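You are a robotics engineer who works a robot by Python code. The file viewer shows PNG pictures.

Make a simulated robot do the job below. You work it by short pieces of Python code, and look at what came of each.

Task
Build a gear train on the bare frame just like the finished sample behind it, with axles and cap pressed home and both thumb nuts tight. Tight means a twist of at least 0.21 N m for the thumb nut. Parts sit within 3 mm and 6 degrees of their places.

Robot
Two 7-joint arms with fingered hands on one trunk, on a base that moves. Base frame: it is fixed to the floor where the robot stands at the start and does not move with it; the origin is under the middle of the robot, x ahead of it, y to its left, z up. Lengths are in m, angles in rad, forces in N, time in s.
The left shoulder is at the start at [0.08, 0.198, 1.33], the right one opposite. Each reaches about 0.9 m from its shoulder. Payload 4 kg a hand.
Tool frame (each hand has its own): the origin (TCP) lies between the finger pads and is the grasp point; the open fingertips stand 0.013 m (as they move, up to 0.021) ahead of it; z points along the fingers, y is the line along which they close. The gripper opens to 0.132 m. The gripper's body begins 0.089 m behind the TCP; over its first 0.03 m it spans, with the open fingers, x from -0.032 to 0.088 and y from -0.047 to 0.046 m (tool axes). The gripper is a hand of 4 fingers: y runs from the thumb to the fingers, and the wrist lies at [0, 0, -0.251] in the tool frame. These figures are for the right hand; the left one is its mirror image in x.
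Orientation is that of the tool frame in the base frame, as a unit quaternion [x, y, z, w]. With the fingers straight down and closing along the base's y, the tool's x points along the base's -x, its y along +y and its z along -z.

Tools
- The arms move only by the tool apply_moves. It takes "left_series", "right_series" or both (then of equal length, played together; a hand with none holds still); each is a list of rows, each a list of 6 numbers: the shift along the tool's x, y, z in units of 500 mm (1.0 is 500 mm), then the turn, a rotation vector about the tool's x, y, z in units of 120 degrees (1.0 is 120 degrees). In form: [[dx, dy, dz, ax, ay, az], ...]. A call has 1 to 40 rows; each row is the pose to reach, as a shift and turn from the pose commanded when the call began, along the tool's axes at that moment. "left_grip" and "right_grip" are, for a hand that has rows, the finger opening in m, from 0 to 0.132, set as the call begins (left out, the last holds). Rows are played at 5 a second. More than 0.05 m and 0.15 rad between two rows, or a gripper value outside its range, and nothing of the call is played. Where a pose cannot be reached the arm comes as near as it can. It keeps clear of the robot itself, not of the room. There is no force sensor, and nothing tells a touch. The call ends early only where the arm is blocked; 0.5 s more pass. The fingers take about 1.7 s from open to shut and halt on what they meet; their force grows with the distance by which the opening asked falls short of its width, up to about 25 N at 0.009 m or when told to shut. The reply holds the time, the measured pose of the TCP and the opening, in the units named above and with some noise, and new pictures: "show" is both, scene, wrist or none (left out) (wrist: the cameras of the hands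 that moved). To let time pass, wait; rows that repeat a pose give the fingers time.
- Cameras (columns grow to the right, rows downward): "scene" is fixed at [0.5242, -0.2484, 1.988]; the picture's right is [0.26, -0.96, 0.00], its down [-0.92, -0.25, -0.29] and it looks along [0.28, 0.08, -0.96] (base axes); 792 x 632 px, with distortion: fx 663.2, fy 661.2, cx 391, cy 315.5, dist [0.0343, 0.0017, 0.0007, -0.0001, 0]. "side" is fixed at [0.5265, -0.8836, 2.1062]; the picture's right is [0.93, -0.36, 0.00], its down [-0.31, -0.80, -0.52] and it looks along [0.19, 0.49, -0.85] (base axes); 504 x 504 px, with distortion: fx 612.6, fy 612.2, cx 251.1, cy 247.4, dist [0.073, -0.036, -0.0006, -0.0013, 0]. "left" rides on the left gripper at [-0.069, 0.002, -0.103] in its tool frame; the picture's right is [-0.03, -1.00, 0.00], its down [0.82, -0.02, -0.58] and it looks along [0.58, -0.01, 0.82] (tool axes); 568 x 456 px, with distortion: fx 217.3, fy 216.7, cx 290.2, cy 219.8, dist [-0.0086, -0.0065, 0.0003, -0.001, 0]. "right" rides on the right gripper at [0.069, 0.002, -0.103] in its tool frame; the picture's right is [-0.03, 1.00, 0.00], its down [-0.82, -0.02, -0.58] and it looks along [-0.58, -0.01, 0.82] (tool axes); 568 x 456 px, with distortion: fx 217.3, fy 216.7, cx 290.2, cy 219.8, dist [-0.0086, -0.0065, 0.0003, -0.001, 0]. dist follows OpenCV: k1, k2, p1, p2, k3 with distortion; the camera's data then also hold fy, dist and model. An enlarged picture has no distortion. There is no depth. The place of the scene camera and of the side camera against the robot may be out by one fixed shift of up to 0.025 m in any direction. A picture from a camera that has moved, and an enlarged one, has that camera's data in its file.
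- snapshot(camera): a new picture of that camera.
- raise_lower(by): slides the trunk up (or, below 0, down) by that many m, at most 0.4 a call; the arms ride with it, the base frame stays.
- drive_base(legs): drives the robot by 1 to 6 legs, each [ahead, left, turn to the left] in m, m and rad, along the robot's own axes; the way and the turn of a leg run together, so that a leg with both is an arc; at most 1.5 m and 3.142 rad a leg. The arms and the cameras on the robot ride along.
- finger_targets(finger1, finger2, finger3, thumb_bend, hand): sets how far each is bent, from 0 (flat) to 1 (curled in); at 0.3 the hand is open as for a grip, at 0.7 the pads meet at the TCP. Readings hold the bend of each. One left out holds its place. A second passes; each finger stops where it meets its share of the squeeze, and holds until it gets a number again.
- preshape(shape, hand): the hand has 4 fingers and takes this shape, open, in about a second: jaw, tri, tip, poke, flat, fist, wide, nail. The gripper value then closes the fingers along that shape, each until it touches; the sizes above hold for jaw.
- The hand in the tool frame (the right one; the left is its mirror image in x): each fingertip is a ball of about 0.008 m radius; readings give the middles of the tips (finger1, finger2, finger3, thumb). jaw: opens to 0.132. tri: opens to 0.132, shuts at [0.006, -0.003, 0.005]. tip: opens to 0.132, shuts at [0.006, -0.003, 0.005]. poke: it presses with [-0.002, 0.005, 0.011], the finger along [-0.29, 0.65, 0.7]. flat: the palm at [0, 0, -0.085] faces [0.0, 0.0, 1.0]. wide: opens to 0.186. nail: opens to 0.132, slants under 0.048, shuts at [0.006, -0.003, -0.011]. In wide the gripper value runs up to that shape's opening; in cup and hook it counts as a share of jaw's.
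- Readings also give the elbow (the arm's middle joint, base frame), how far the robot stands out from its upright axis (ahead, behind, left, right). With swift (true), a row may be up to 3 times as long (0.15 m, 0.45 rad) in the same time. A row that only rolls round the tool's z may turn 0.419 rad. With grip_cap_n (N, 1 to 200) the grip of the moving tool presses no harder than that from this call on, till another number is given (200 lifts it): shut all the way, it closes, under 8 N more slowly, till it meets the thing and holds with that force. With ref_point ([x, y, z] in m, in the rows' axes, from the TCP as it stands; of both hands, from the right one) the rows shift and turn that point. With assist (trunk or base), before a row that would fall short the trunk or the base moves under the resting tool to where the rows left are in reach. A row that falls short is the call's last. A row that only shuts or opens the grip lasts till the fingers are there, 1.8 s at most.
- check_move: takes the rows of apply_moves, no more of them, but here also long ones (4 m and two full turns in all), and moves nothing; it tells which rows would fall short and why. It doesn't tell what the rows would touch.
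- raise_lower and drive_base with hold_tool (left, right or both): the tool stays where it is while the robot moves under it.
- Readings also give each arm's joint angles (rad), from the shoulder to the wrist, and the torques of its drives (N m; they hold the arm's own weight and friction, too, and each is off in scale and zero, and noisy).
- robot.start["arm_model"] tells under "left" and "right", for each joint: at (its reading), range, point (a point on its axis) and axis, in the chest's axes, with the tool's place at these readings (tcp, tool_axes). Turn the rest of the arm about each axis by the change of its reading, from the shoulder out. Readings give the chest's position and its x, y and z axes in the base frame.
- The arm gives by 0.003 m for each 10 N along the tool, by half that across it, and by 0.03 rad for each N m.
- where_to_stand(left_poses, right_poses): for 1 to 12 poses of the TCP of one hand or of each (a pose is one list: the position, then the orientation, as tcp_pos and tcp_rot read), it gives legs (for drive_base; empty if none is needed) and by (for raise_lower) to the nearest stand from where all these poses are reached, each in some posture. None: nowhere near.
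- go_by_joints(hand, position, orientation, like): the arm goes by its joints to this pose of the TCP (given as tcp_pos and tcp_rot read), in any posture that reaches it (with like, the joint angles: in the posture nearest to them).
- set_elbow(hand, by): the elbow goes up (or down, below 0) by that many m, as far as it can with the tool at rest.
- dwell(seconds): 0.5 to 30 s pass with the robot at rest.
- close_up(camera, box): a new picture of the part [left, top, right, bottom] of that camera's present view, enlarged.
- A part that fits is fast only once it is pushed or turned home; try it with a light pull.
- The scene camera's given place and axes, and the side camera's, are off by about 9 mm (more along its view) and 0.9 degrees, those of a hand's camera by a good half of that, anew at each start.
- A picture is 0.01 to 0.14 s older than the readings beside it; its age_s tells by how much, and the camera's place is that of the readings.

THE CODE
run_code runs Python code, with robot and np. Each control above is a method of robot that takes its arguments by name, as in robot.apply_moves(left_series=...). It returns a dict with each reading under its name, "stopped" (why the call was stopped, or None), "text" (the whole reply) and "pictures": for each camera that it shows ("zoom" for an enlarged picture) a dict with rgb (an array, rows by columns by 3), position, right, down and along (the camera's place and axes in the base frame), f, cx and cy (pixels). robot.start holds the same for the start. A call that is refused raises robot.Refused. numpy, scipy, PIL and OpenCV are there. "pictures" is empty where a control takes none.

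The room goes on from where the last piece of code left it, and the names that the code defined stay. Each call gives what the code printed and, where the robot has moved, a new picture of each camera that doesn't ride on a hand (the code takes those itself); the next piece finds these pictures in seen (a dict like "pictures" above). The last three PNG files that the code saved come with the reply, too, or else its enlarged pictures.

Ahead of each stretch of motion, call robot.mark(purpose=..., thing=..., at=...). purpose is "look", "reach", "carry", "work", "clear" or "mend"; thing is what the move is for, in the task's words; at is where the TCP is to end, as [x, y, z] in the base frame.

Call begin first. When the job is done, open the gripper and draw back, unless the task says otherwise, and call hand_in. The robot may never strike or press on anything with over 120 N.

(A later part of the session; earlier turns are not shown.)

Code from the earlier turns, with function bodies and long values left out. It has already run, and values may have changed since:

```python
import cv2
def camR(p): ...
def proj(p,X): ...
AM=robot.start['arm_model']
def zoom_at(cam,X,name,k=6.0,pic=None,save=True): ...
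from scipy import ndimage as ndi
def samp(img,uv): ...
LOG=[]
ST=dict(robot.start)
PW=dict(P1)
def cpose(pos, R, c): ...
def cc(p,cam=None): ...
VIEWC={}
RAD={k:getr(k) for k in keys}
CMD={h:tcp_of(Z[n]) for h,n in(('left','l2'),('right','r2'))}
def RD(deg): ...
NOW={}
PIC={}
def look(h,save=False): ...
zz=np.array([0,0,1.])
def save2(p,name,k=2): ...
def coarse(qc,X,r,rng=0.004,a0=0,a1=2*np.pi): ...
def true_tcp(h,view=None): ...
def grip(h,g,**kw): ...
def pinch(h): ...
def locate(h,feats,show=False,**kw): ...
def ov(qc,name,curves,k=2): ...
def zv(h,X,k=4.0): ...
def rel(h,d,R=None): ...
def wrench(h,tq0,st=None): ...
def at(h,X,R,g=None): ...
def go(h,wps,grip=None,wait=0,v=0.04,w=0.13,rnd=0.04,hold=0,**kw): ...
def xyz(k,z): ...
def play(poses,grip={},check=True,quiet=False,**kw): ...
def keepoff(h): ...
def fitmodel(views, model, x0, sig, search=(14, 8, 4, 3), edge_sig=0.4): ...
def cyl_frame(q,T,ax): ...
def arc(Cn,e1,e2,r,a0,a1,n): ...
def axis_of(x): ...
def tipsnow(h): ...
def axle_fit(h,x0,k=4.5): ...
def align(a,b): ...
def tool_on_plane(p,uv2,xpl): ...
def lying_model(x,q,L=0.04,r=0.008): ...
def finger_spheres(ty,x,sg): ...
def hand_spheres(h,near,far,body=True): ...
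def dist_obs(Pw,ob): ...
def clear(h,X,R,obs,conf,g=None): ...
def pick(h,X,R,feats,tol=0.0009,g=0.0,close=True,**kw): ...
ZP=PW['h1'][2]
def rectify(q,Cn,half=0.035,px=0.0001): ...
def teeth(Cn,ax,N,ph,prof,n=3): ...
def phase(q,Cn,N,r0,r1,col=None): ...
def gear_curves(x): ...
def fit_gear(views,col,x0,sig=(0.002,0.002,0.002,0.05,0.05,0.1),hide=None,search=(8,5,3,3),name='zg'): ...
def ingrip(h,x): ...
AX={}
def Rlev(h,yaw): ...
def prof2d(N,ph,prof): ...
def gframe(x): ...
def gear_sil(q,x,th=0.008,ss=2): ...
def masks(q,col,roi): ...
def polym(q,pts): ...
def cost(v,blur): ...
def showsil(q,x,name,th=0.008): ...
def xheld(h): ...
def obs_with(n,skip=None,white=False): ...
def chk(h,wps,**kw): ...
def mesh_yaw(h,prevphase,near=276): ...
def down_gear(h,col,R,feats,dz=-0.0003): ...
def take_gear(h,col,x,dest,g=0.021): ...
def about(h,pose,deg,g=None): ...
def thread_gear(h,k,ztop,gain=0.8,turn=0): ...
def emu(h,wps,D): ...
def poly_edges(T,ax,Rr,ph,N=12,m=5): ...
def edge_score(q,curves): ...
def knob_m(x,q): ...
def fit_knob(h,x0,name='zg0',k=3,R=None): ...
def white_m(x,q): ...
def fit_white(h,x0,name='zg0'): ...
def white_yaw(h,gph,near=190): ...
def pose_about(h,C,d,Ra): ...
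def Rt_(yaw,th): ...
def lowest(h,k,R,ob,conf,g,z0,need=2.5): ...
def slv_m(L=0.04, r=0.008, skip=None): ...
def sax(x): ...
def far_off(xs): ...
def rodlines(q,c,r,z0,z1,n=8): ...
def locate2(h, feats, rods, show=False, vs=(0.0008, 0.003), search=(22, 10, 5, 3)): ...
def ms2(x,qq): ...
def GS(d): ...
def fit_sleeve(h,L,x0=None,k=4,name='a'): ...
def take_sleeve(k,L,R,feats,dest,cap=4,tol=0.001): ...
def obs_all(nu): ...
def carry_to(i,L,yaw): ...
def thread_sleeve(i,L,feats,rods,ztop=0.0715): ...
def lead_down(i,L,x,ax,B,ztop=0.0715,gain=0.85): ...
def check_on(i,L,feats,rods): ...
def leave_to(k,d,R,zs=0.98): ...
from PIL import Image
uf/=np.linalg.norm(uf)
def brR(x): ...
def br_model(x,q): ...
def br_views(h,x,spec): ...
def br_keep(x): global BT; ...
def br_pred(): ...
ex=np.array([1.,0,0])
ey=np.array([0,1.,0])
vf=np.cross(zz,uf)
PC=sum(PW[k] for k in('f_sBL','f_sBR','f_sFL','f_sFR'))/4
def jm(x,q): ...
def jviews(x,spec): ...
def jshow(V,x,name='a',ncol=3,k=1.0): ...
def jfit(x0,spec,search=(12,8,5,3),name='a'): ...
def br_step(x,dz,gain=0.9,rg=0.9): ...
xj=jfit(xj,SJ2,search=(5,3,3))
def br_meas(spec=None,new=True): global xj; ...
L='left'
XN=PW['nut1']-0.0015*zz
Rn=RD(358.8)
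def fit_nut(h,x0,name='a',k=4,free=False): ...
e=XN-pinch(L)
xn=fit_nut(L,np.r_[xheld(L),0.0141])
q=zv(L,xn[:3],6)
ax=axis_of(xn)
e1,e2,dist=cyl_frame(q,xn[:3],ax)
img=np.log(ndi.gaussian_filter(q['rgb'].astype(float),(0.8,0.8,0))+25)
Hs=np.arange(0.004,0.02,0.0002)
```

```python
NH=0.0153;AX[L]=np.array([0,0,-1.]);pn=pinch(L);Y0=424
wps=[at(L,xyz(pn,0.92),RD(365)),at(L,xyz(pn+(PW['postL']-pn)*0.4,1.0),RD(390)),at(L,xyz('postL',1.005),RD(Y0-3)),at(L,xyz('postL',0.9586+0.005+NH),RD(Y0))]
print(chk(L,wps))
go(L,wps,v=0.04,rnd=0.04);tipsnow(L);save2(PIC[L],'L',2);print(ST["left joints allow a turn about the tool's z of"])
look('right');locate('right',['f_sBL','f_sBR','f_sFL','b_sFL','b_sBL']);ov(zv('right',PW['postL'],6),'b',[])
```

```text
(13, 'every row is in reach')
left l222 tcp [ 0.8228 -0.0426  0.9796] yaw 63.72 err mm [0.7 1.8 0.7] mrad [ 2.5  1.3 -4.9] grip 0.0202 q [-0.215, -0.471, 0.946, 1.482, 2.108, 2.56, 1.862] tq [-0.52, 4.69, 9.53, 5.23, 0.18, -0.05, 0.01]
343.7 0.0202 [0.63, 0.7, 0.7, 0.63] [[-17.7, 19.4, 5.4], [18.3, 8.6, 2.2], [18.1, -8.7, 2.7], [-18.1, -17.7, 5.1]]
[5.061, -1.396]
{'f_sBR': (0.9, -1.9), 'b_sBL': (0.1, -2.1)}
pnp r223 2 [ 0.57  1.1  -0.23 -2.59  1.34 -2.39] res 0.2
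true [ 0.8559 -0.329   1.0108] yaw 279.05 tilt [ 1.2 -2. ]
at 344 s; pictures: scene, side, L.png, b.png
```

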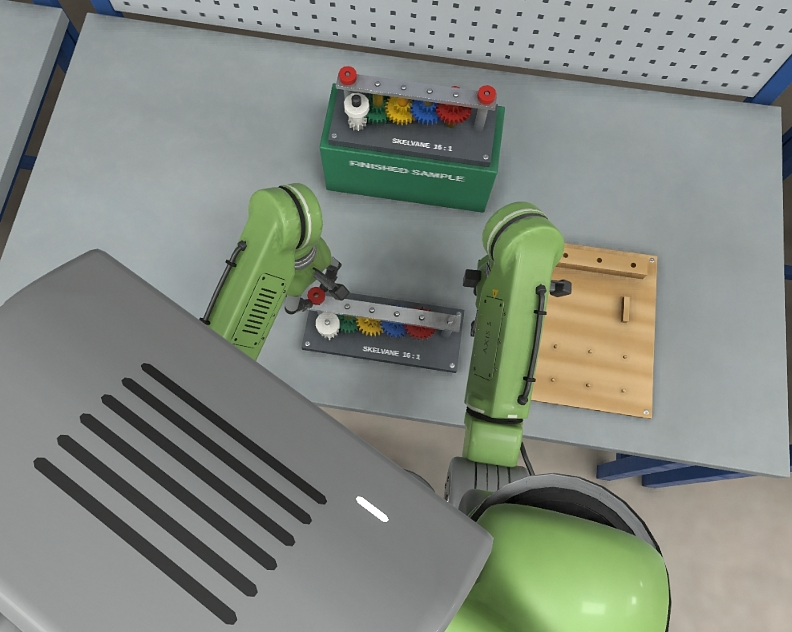

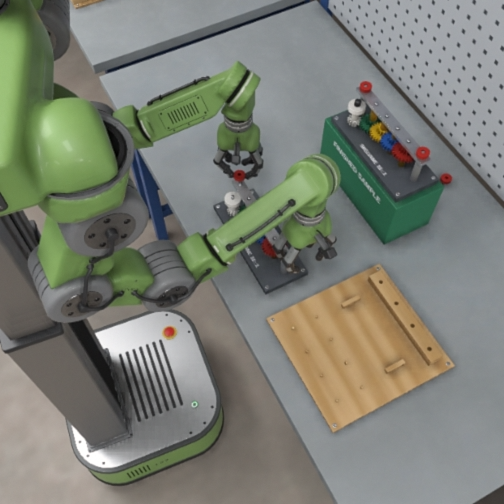

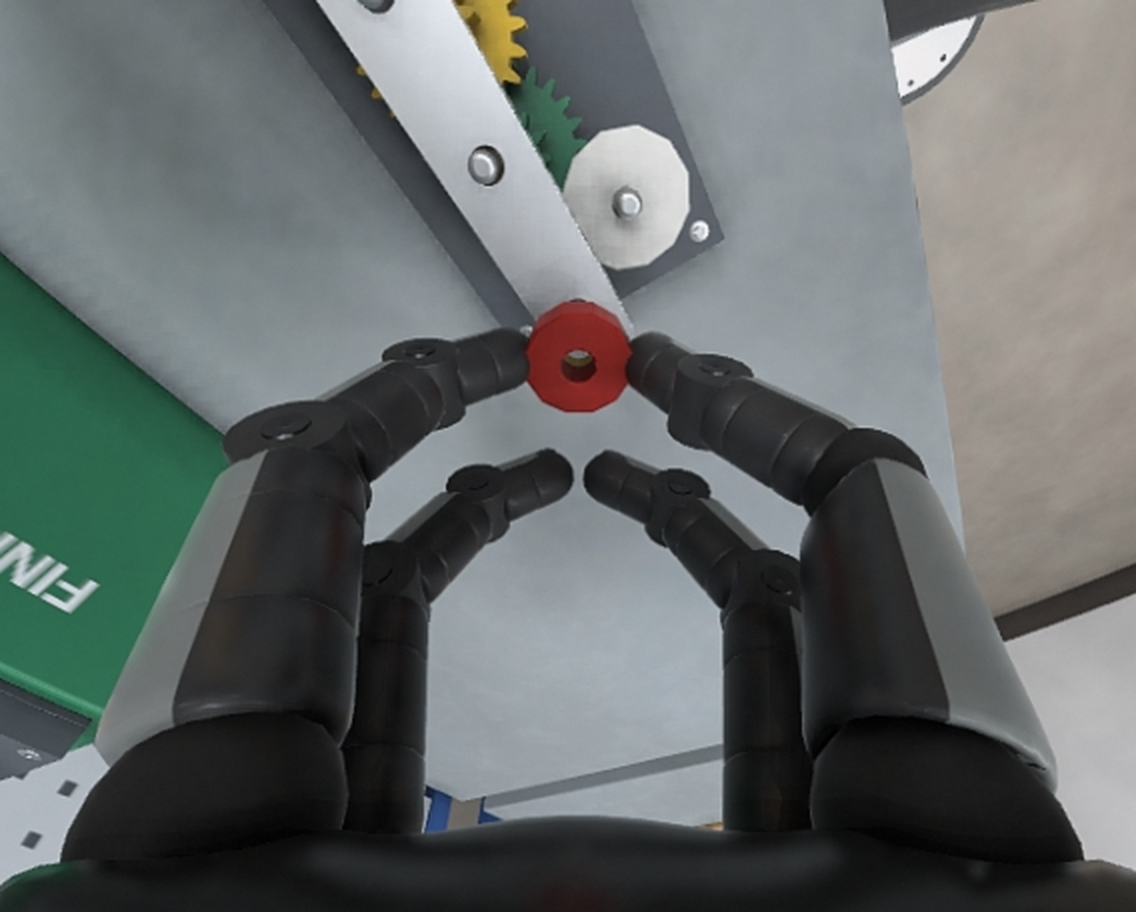

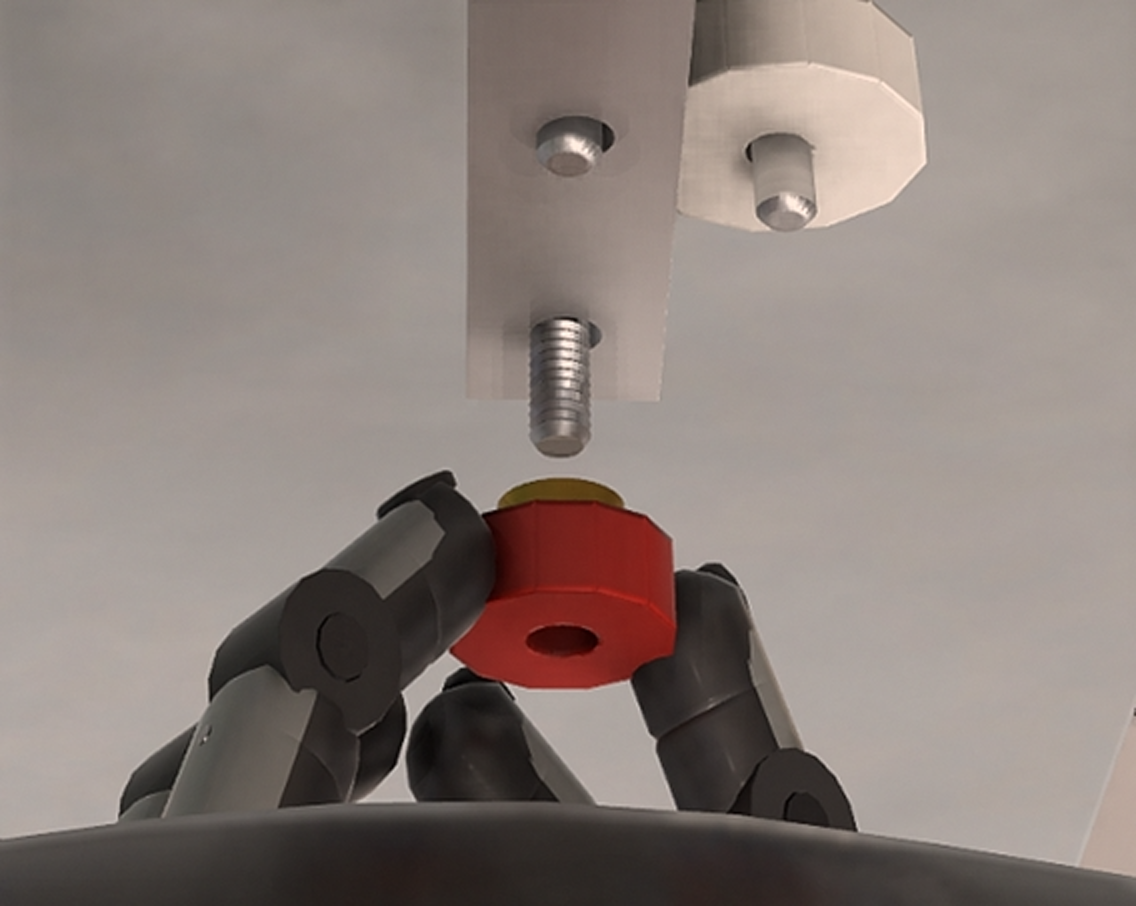

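```python
print([l for l in LOG[-1]['text'].split('\n') if 'turn' in l][:3]);print([k for k in LOG[-1] if 'allow' in k],[k for k in LOG[-2] if 'allow' in k],AM['left']['range'])
def nm_(x,q):
    v=x[6:12] if q['cam']=='right' else x[12:18];out=[];T=x[:3];ax=axis_of(x)
    for it in q['items']:
        if it[0]=='N':
            e1,e2,_=cyl_frame(q,T,ax);out+=poly_edges(T,ax,0.0141,x[5])+[arc(T+0.0005*ax,e1,e2,0.00435,0,2*np.pi,24)]
        elif it[0]=='B':
            e1,e2,_=cyl_frame(q,T,ax);out+=[c for c in poly_edges(T-0.0092*ax,ax,0.0141,x[5],m=8) if (c.mean(0)-T)@e1>0.009]
        elif it[0]=='K':
            e1,e2,_=cyl_frame(q,T,ax);out.append(arc(T-NH*ax,e1,e2,0.008,-0.9,0.9,20))
        elif it[0]=='c':out.append(arc(PW[it[1]]-(it[3] if len(it)>3 else 0)*zz,ex,ey,it[2],0,2*np.pi,36))
        elif it[0]=='r':out+=list(rodlines(q,it[1],it[2]/1000,ZP+it[3]/1000,ZP+it[4]/1000))
        elif it[0]=='p':out.append(xyz(PC,ZP)+np.outer(np.linspace(it[2],it[3],24),uf)+it[1]*0.0564*vf)
        elif it[0] in'hen':out+=br_model(XBR,{'items':[it]})
    C0=np.array(q['position']);R0=camR(q);C1,R1=cpose(C0,R0,v)
    return [C0+(np.array(c)-C1)@R1@R0.T for c in out]
XBR=xj[:6].copy()
def nshow(V,x,name='a',ncol=3):
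    ims=[]
    for q in V:
        im=cv2.resize(q['rgb'],None,fx=2,fy=2,interpolation=cv2.INTER_CUBIC)
        for t in (proj(q,np.vstack(nm_(x,q)))+0.5)*2-0.5:
            if np.abs(t).max()<5000:cv2.circle(im,(int(round(t[0]*16)),int(round(t[1]*16))),30,(0,255,255),-1,cv2.LINE_AA,4)
        ims.append(cv2.resize(im,(568,453),interpolation=cv2.INTER_AREA))
    while len(ims)%ncol:ims.append(0*ims[0])
    Image.fromarray(np.vstack([np.hstack(ims[i:i+ncol]) for i in range(0,len(ims),ncol)])).save(name+'.png')
SGN=np.r_[[0.002]*3,0.03,0.03,0.1,[0.0012]*3,[0.004]*3,[0.0012]*3,[0.004]*3]
def tipc(k):return [('c',k,0.004,0.0012),('c',k,0.0028)]
def nfit(h,k,spec,search=(10,6,4,3),keep=True):
    x0=np.r_[xheld(h),VIEWC.get(PIC['right']['name'],np.zeros(6)),VIEWC.get(PIC['left']['name'],np.zeros(6))]
    q=zv(h,x0[:3],4);x0[:3]=coarse(q,x0[:3],0.0043,0.003);V=[]
    for hh,X,kk,items in spec:
        X=x0[:3]-0.004*zz if X is None else PW[X] if isinstance(X,str) else X
        q=cc(zoom_at(hh,X,'tmp',k=kk,pic=cc(PIC[hh]),save=False));q['items']=items;V.append(q)
    x,e=fitmodel(V,nm_,x0,SGN,search=search);nshow(V,x);ax=axis_of(x)
    for hh,v in(('right',x[6:12]),('left',x[12:18])):VIEWC[PIC[hh]['name']]=v;NOW[hh]=true_tcp(hh)
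    print('bottom-stud top',((x[:3]-NH*ax-PW[k])*1000).round(2),'top over plate %.2f'%((x[2]-ZP)*1000),'tilt',np.degrees(x[3:5]).round(1),'corner %.1f'%(np.degrees(x[5])%30),'res %.2f'%e,'v',(x[6:]*1000).round(1))
    if keep:ingrip(h,x[:6])
    return x
RAD['pin']=0.0028
for k in('t1','t2','t3','t4'):RAD[k]=0.0028
locate(L,['f_sFL','t1','pin'],show=True)
SR=[('right',None,6,[('N',),('B',),('K',),('r','postL',4,80,88)]),('right','t2',4,[('e',1,-0.12,0.0),('e',-1,-0.04,0.0),('c','f_sBL',0.0044),('r','pin',4,63,68)]),('right','postR',3,[('c','f_sBR',0.0044),('e',1,0.04,0.12),('e',-1,0.04,0.12)])]
SL=[('left',None,4,[('N',),('B',)]),('left','t1',4,tipc('t1')+[('e',1,-0.08,-0.04),('e',-1,-0.08,-0.04)]),('left','pin',4,tipc('pin')+[('c','f_sFL',0.0044)])]
xn=nfit(L,'postL',SL+SR)
```

```text
["left joints allow a turn about the tool's z of: [5.061, -1.396]"]
["left joints allow a turn about the tool's z of"] ["left joints allow a turn about the tool's z of"] [[-1.8675, 1.8675], [-1.15192, 2.16421], [-0.45379, 1.65806], [0.03491, 2.56563], [-2.86234, 2.86234], [-2.86234, 2.86234], [-3.00197, 3.00197]]
{'f_sFL': (0.3, 0.2), 'pin': (-0.2, -0.2)}
pnp l222 2 [-0.45  0.96  0.42  5.11  3.99 -2.04] res 0.6
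true [ 0.8229 -0.0422  0.9795] yaw 63.95 tilt [-5.4 -1.3]
bottom-stud top [-0.23  2.69  6.78] top over plate 112.40 tilt [-0.3 -0.6] corner 21.4 res 0.28 v [ 0.2  1.5  0.4 -1.   2.1 -0.1  0.8  0.7  0.5  4.5 -1.1 -3.5]
in tool [-18.45   2.11  -1.3 ] axis [-0.77  0.05] dph -12.5
at 344 s; pictures: fit_l222.png, a.png
```

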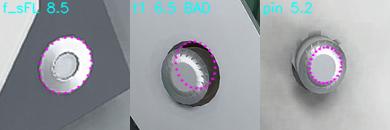

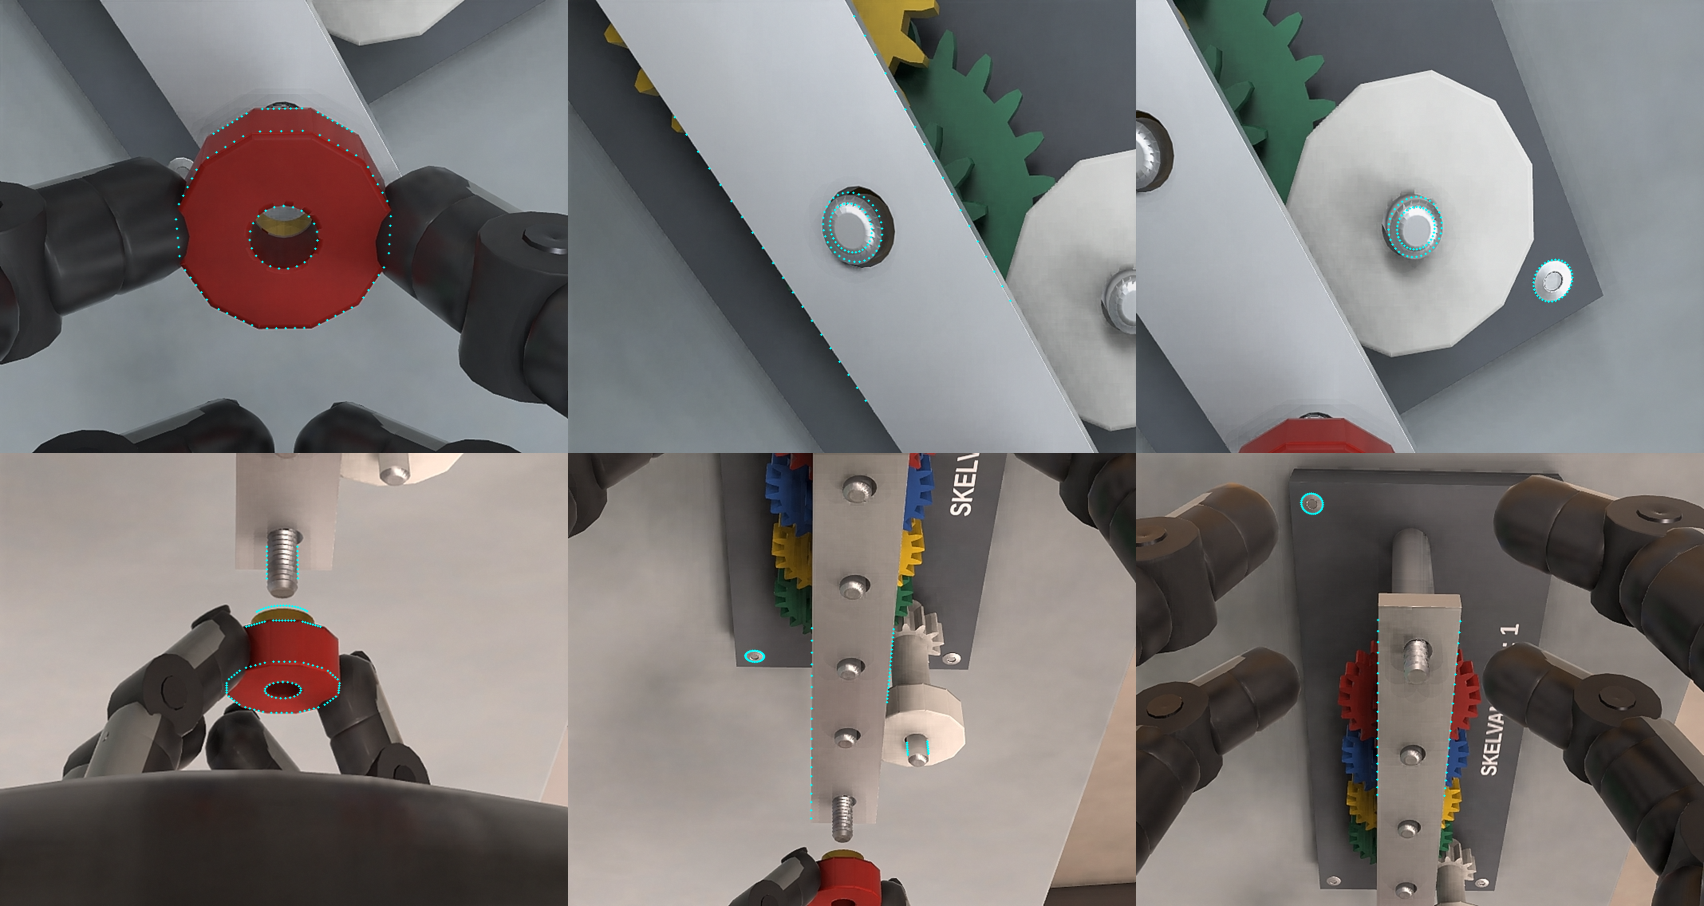

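```python
NH=0.0146;AX[L]=np.array([0,0,-1.]);Y0=484
go(L,[at(L,xyz('postL',0.9586+0.0035+NH),RD(Y0))],w=0.14);print(ST["left joints allow a turn about the tool's z of"])
look('right');locate('right',['f_sBL','f_sBR','f_sFL','b_sFL','b_sBL']);locate(L,['f_sFL','f_sBL']);save2(PIC[L],'L',2)
xn=nfit(L,'postL',SL+SR)
```

```text
left l224 tcp [ 0.805  -0.0511  0.9749] yaw 123.89 err mm [ 0.9 -0.7 -0. ] mrad [ 3.3  0.  -1.9] grip 0.0202 q [-0.25, -0.38, 0.691, 1.707, 1.979, 2.71, 2.819] tq [-0.65, 5.06, 8.71, 5.14, 0.05, 0.02, 0.07]
[6.283, -0.175]
{'f_sBR': (0.9, -1.8), 'b_sBL': (0.1, -2.0)}
pnp r225 2 [ 0.56  1.09 -0.24 -2.57  1.24 -2.24] res 0.2
true [ 0.8557 -0.329   1.0109] yaw 279.04 tilt [ 1.5 -2. ]
{'f_sBL': (-0.1, -0.5)}
pnp l224 1 [-0.21  0.21  0.04 -0.61 -0.56 -0.38] res 0.0
true [ 0.8051 -0.0507  0.975 ] yaw 123.89 tilt [0.2 4.2]
bottom-stud top [ 0.78 -2.09  2.59] top over plate 107.51 tilt [-0. -1.] corner 21.0 res 0.30 v [ 0.4  1.2  0.8 -1.5  1.3 -1.3 -0.3  0.1  0.5 -1.4 -2.9  0.4]
in tool [-18.4    2.08  -1.25] axis [-0.61 -0.37] dph -12.8
at 346 s; pictures: scene, side, L.png, a.png
```

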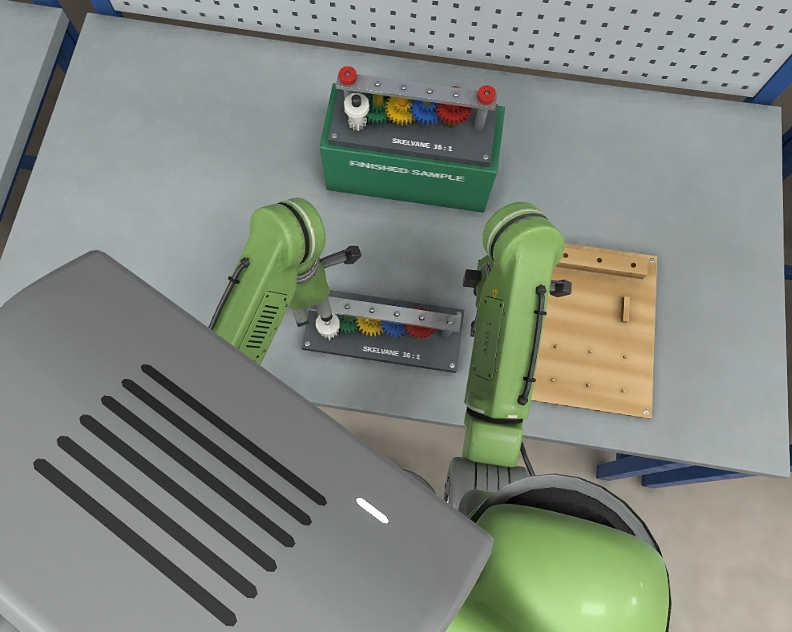

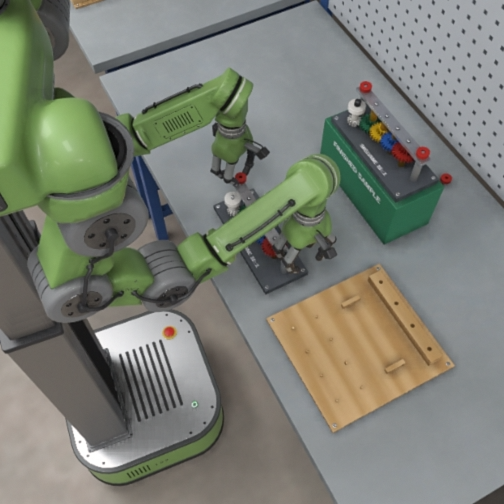

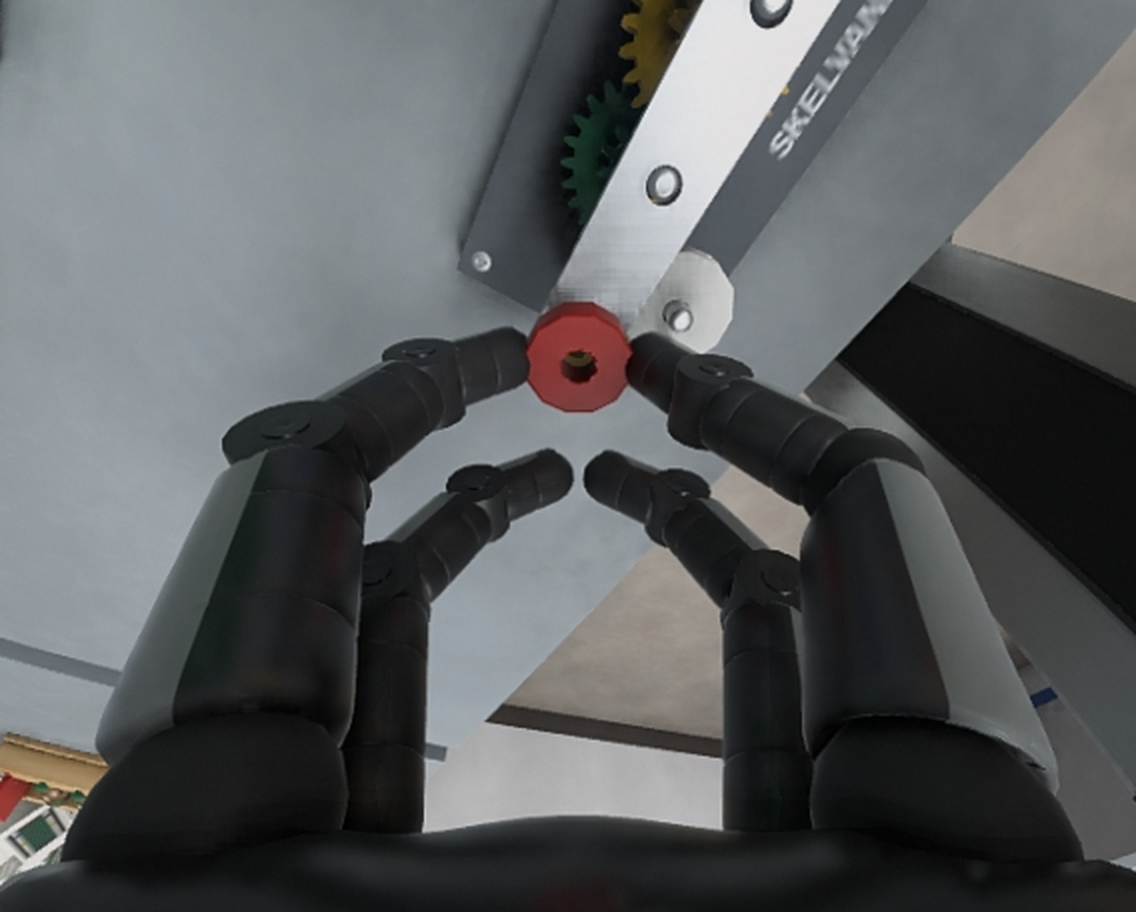

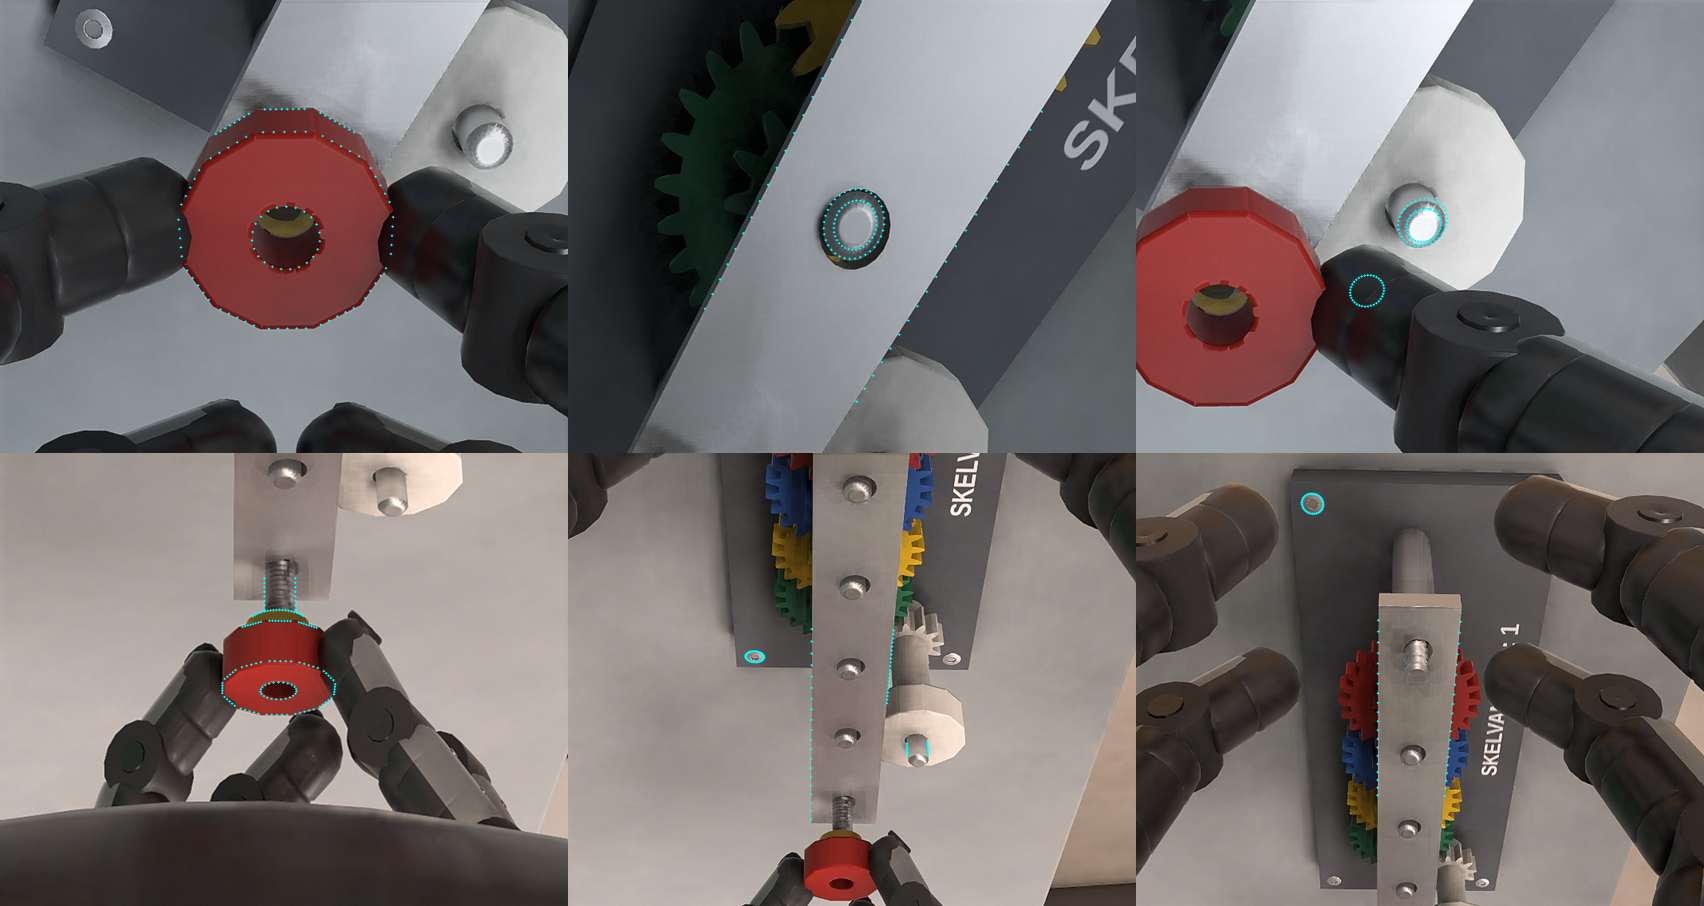

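```python
SL=[('left',None,4,[('N',),('B',)]),('left','t1',4,tipc('t1')+[('e',1,-0.08,-0.04),('e',-1,-0.08,-0.04)]),('left','pin',4,tipc('pin')),('left','f_sBL',4,[('c','f_sBL',0.0044)])]
def nmeas(h,k,feats,spec,**kw):
    o='right' if h=='left' else 'left';v=VIEWC[PIC[o]['name']].copy();look(o);VIEWC[PIC[o]['name']]=v;locate(h,feats);return nfit(h,k,spec,**kw)
e=(PW['postL']-xn[:3])*[0.85,0.85,0]
play({L:[rel(L,e-0.0007*zz)]});xn=nmeas(L,'postL',['f_sBL'],SL+SR);tq0=np.array(ST['left_joint torques'])
```

```text
left l226 tcp [ 0.8024 -0.0489  0.9753] yaw 123.78 err mm [-1.  -0.5  1.1] mrad [ 4.1  0.9 -3.8] grip 0.0202 q [-0.244, -0.389, 0.689, 1.714, 1.983, 2.707, 2.813] tq [-0.74, 4.74, 8.48, 5.02, 0.12, -0.09, 0.0]
{'f_sBL': (-1.2, -0.4)}
pnp l226 1 [-0.7  -0.11 -0.2   0.56 -1.99 -0.69] res 0.1
true [ 0.8034 -0.0486  0.9754] yaw 123.75 tilt [1.1 4.8]
bottom-stud top [-0.77  0.18  1.86] top over plate 106.78 tilt [-0.1 -1. ] corner 21.1 res 0.27 v [ 0.4  1.   1.1 -2.   0.8 -1.4 -1.6 -0.6  1.4  1.7  0.6 -0.9]
in tool [-18.42   2.04  -1.36] axis [-0.62 -0.55] dph -12.8
at 347 s; pictures: scene, side, a.png
```

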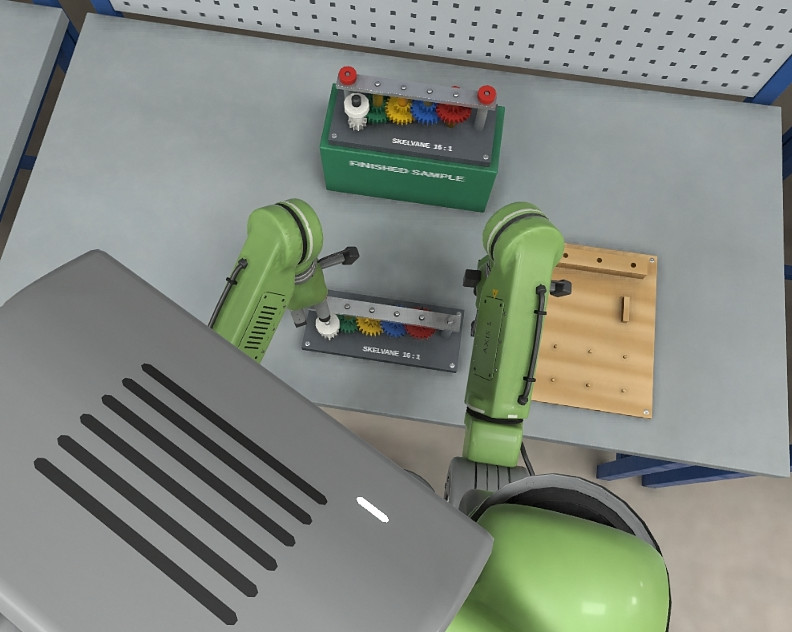

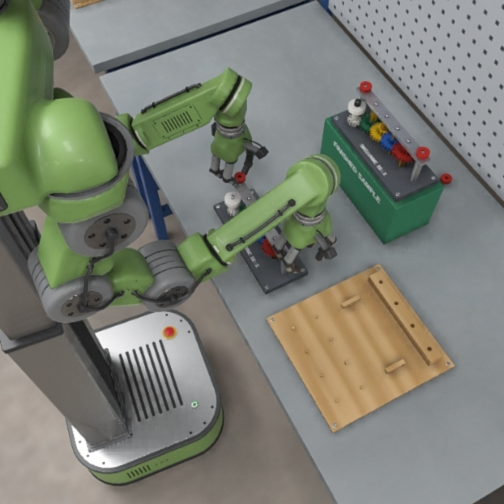

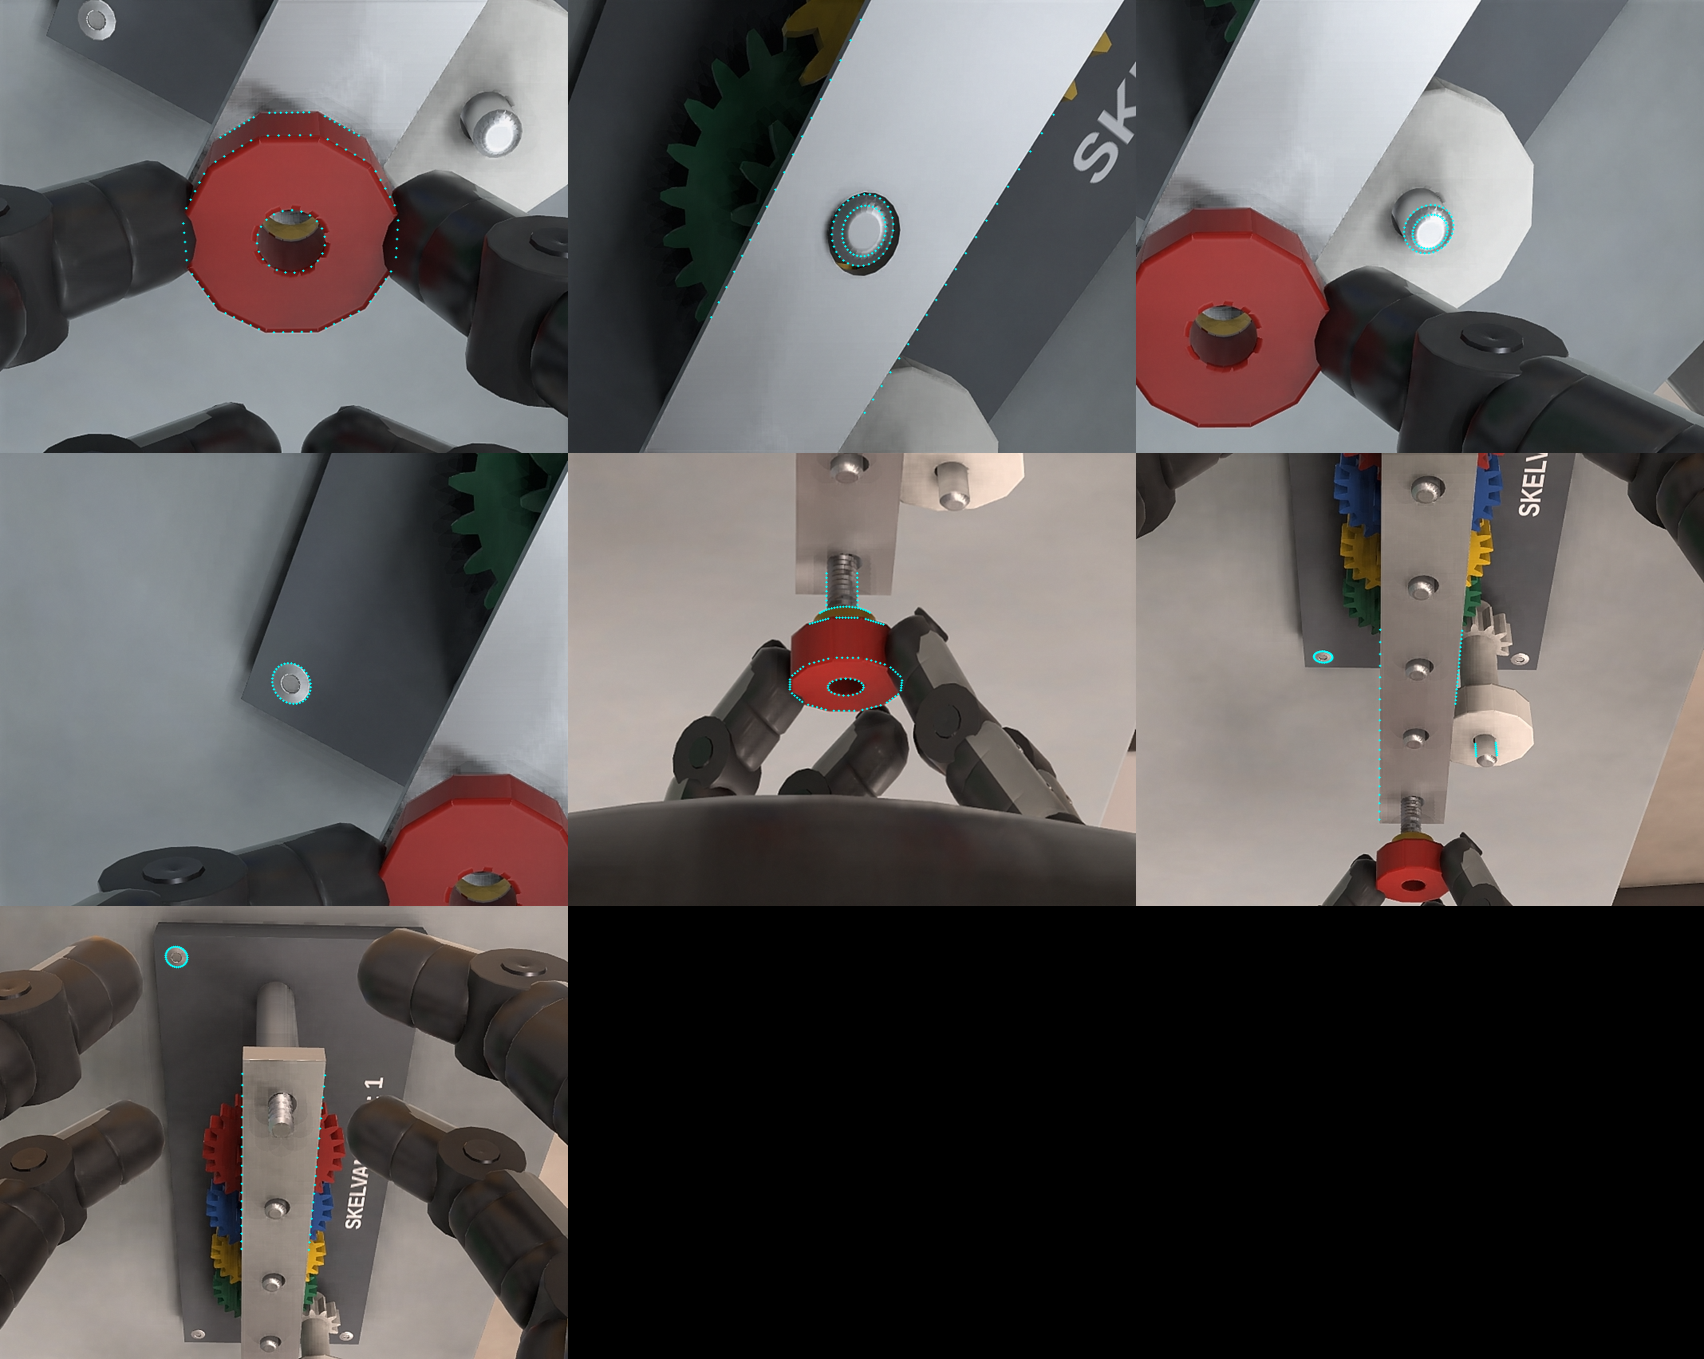

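```python
e=(PW['postL']-xn[:3])*[0.6,0.6,0]
play({L:[rel(L,e-0.002*zz),rel(L,e-0.0045*zz)]});xn=nmeas(L,'postL',['f_sBL'],SL+SR);print('F',wrench(L,tq0).round(1))
```

```text
left l228 tcp [ 0.8022 -0.0494  0.97  ] yaw 123.79 err mm [-1.7 -1.   0.3] mrad [ 4.1  0.5 -3.6] grip 0.0205 q [-0.243, -0.377, 0.665, 1.721, 2.0, 2.688, 2.827] tq [-0.17, 5.13, 8.24, 5.03, 0.16, -0.07, 0.03]
{'f_sBL': (-1.7, -1.5)}
pnp l228 1 [-1.39  0.2  -0.17 -0.33 -3.38 -1.37] res 0.1
true [ 0.8036 -0.0483  0.9703] yaw 123.75 tilt [2.2 6.4]
bottom-stud top [-0.15  0.7  -2.15] top over plate 102.76 tilt [1.9 0.3] corner 21.1 res 0.29 v [ 0.6  0.9  1.2 -2.5  0.5 -1.6 -2.5  0.5  0.4  2.2  0.4  0.6]
in tool [-18.42   3.08  -1.19] axis [-0.73  1.87] dph -12.7
F [ 1.3  0.5 -1. ]
at 347 s; pictures: scene, side, a.png
```

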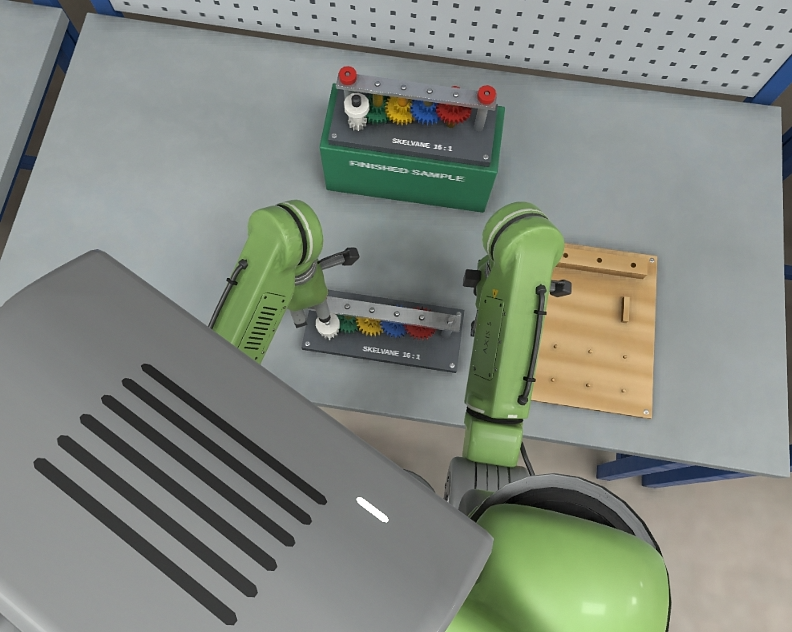

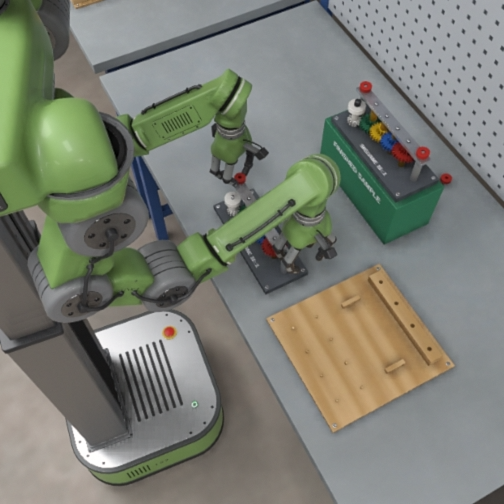

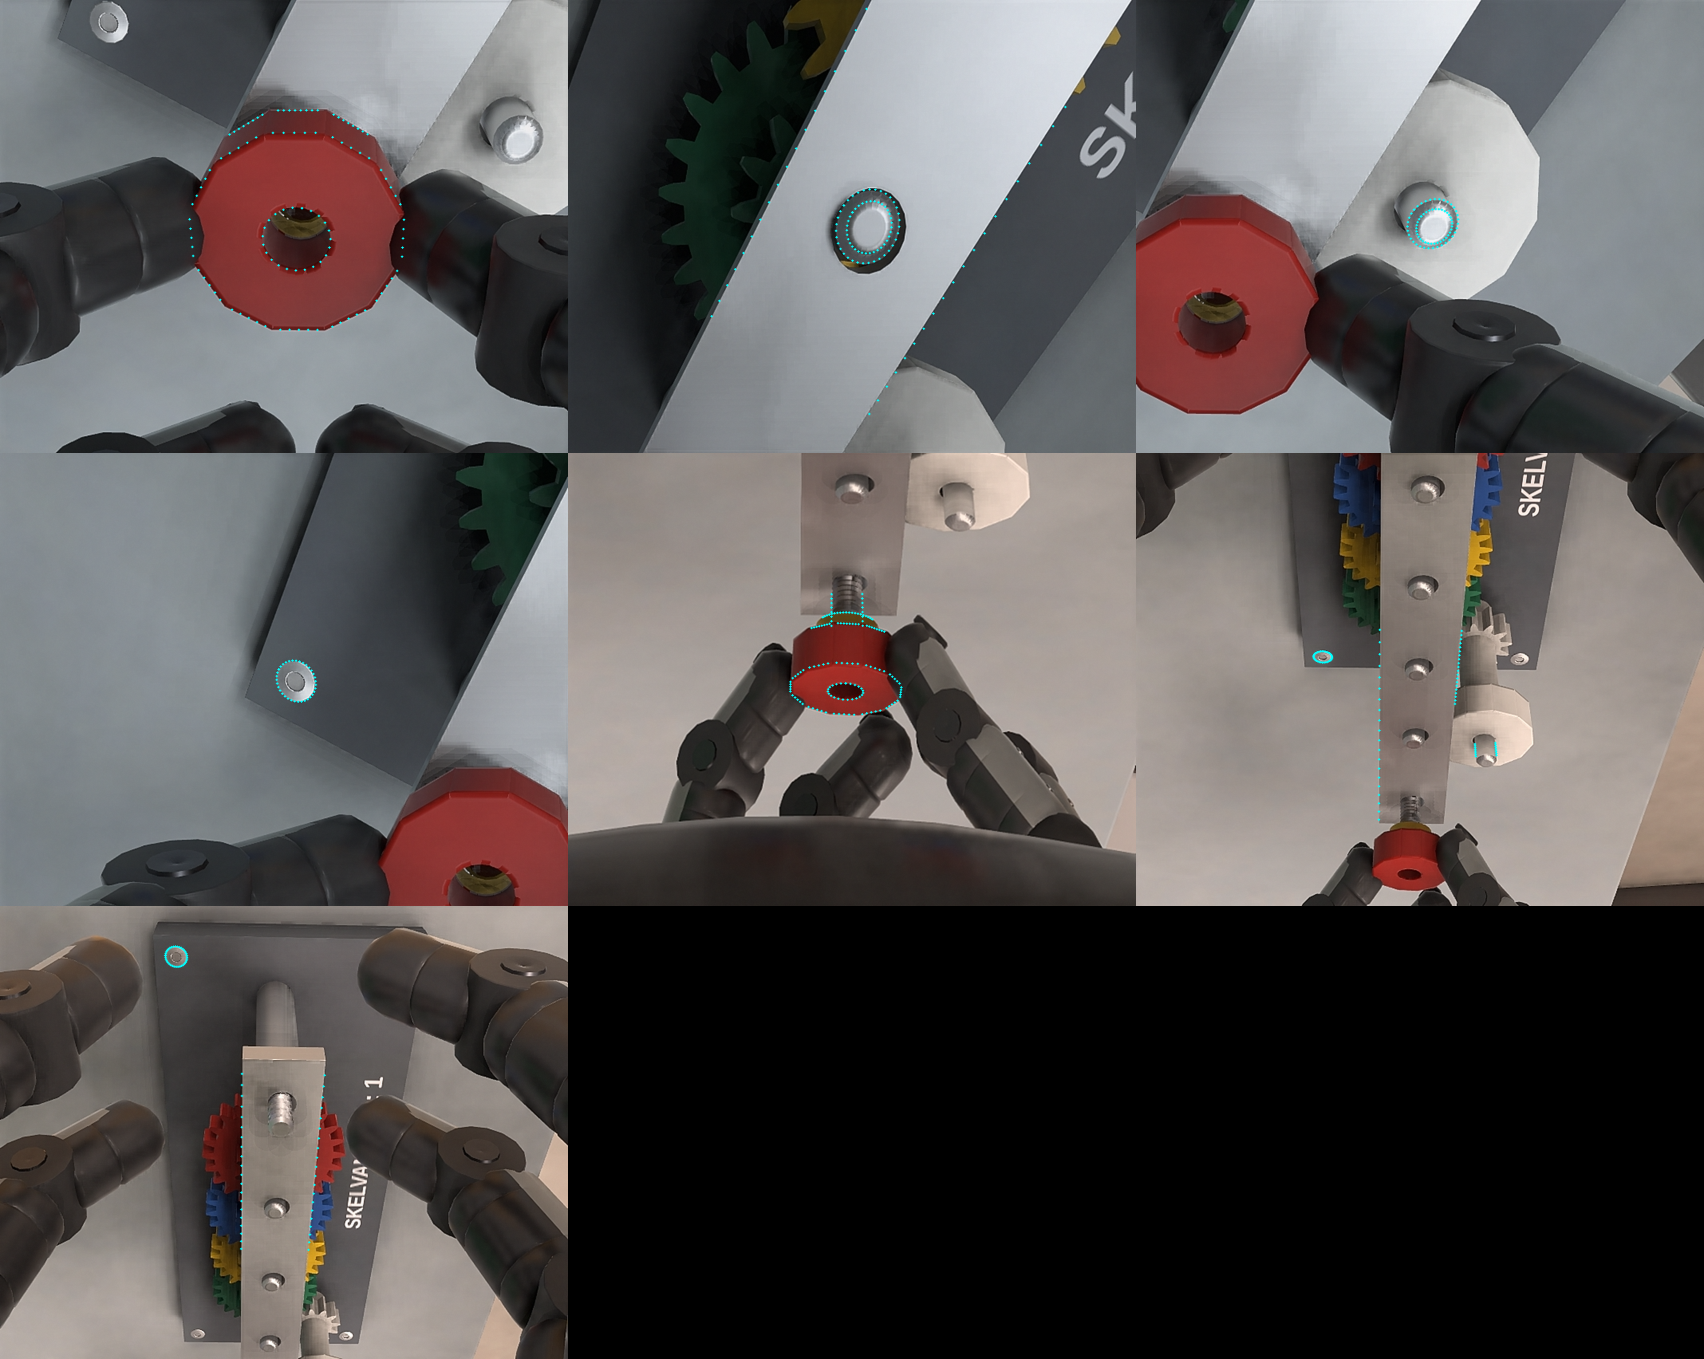

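```python
e=0.0009*NOW[L][1][:,1]*[1,1,0]
play({L:[rel(L,e-0.0015*zz),rel(L,e-0.0035*zz)]});xn=nmeas(L,'postL',['f_sBL'],SL+SR);print('F',wrench(L,tq0).round(1))
```

```text
left l230 tcp [ 0.8037 -0.048   0.9665] yaw 123.66 err mm [-1.  -0.2  0.3] mrad [ 4.5  0.4 -5.9] grip 0.02 q [-0.241, -0.367, 0.641, 1.726, 2.018, 2.667, 2.843] tq [-0.44, 5.0, 8.64, 5.23, -0.21, -0.2, 0.05]
{'f_sBL': (-0.6, -0.5)}
pnp l230 1 [-0.46  0.05 -0.08 -0.04 -1.27 -0.54] res 0.1
true [ 0.8042 -0.0477  0.9666] yaw 123.65 tilt [0.7 5.3]
bottom-stud top [ 0.15  0.89 -6.12] top over plate 98.79 tilt [1.9 1.5] corner 21.0 res 0.29 v [ 0.6  0.8  1.  -2.8  0.8 -1.  -1.5  0.2  0.6  1.9  1.8  1.6]
in tool [-18.36   2.86  -1.11] axis [0.27 2.41] dph -12.7
F [0.3 1.  0.6]
at 348 s; pictures: scene, side, a.png
```

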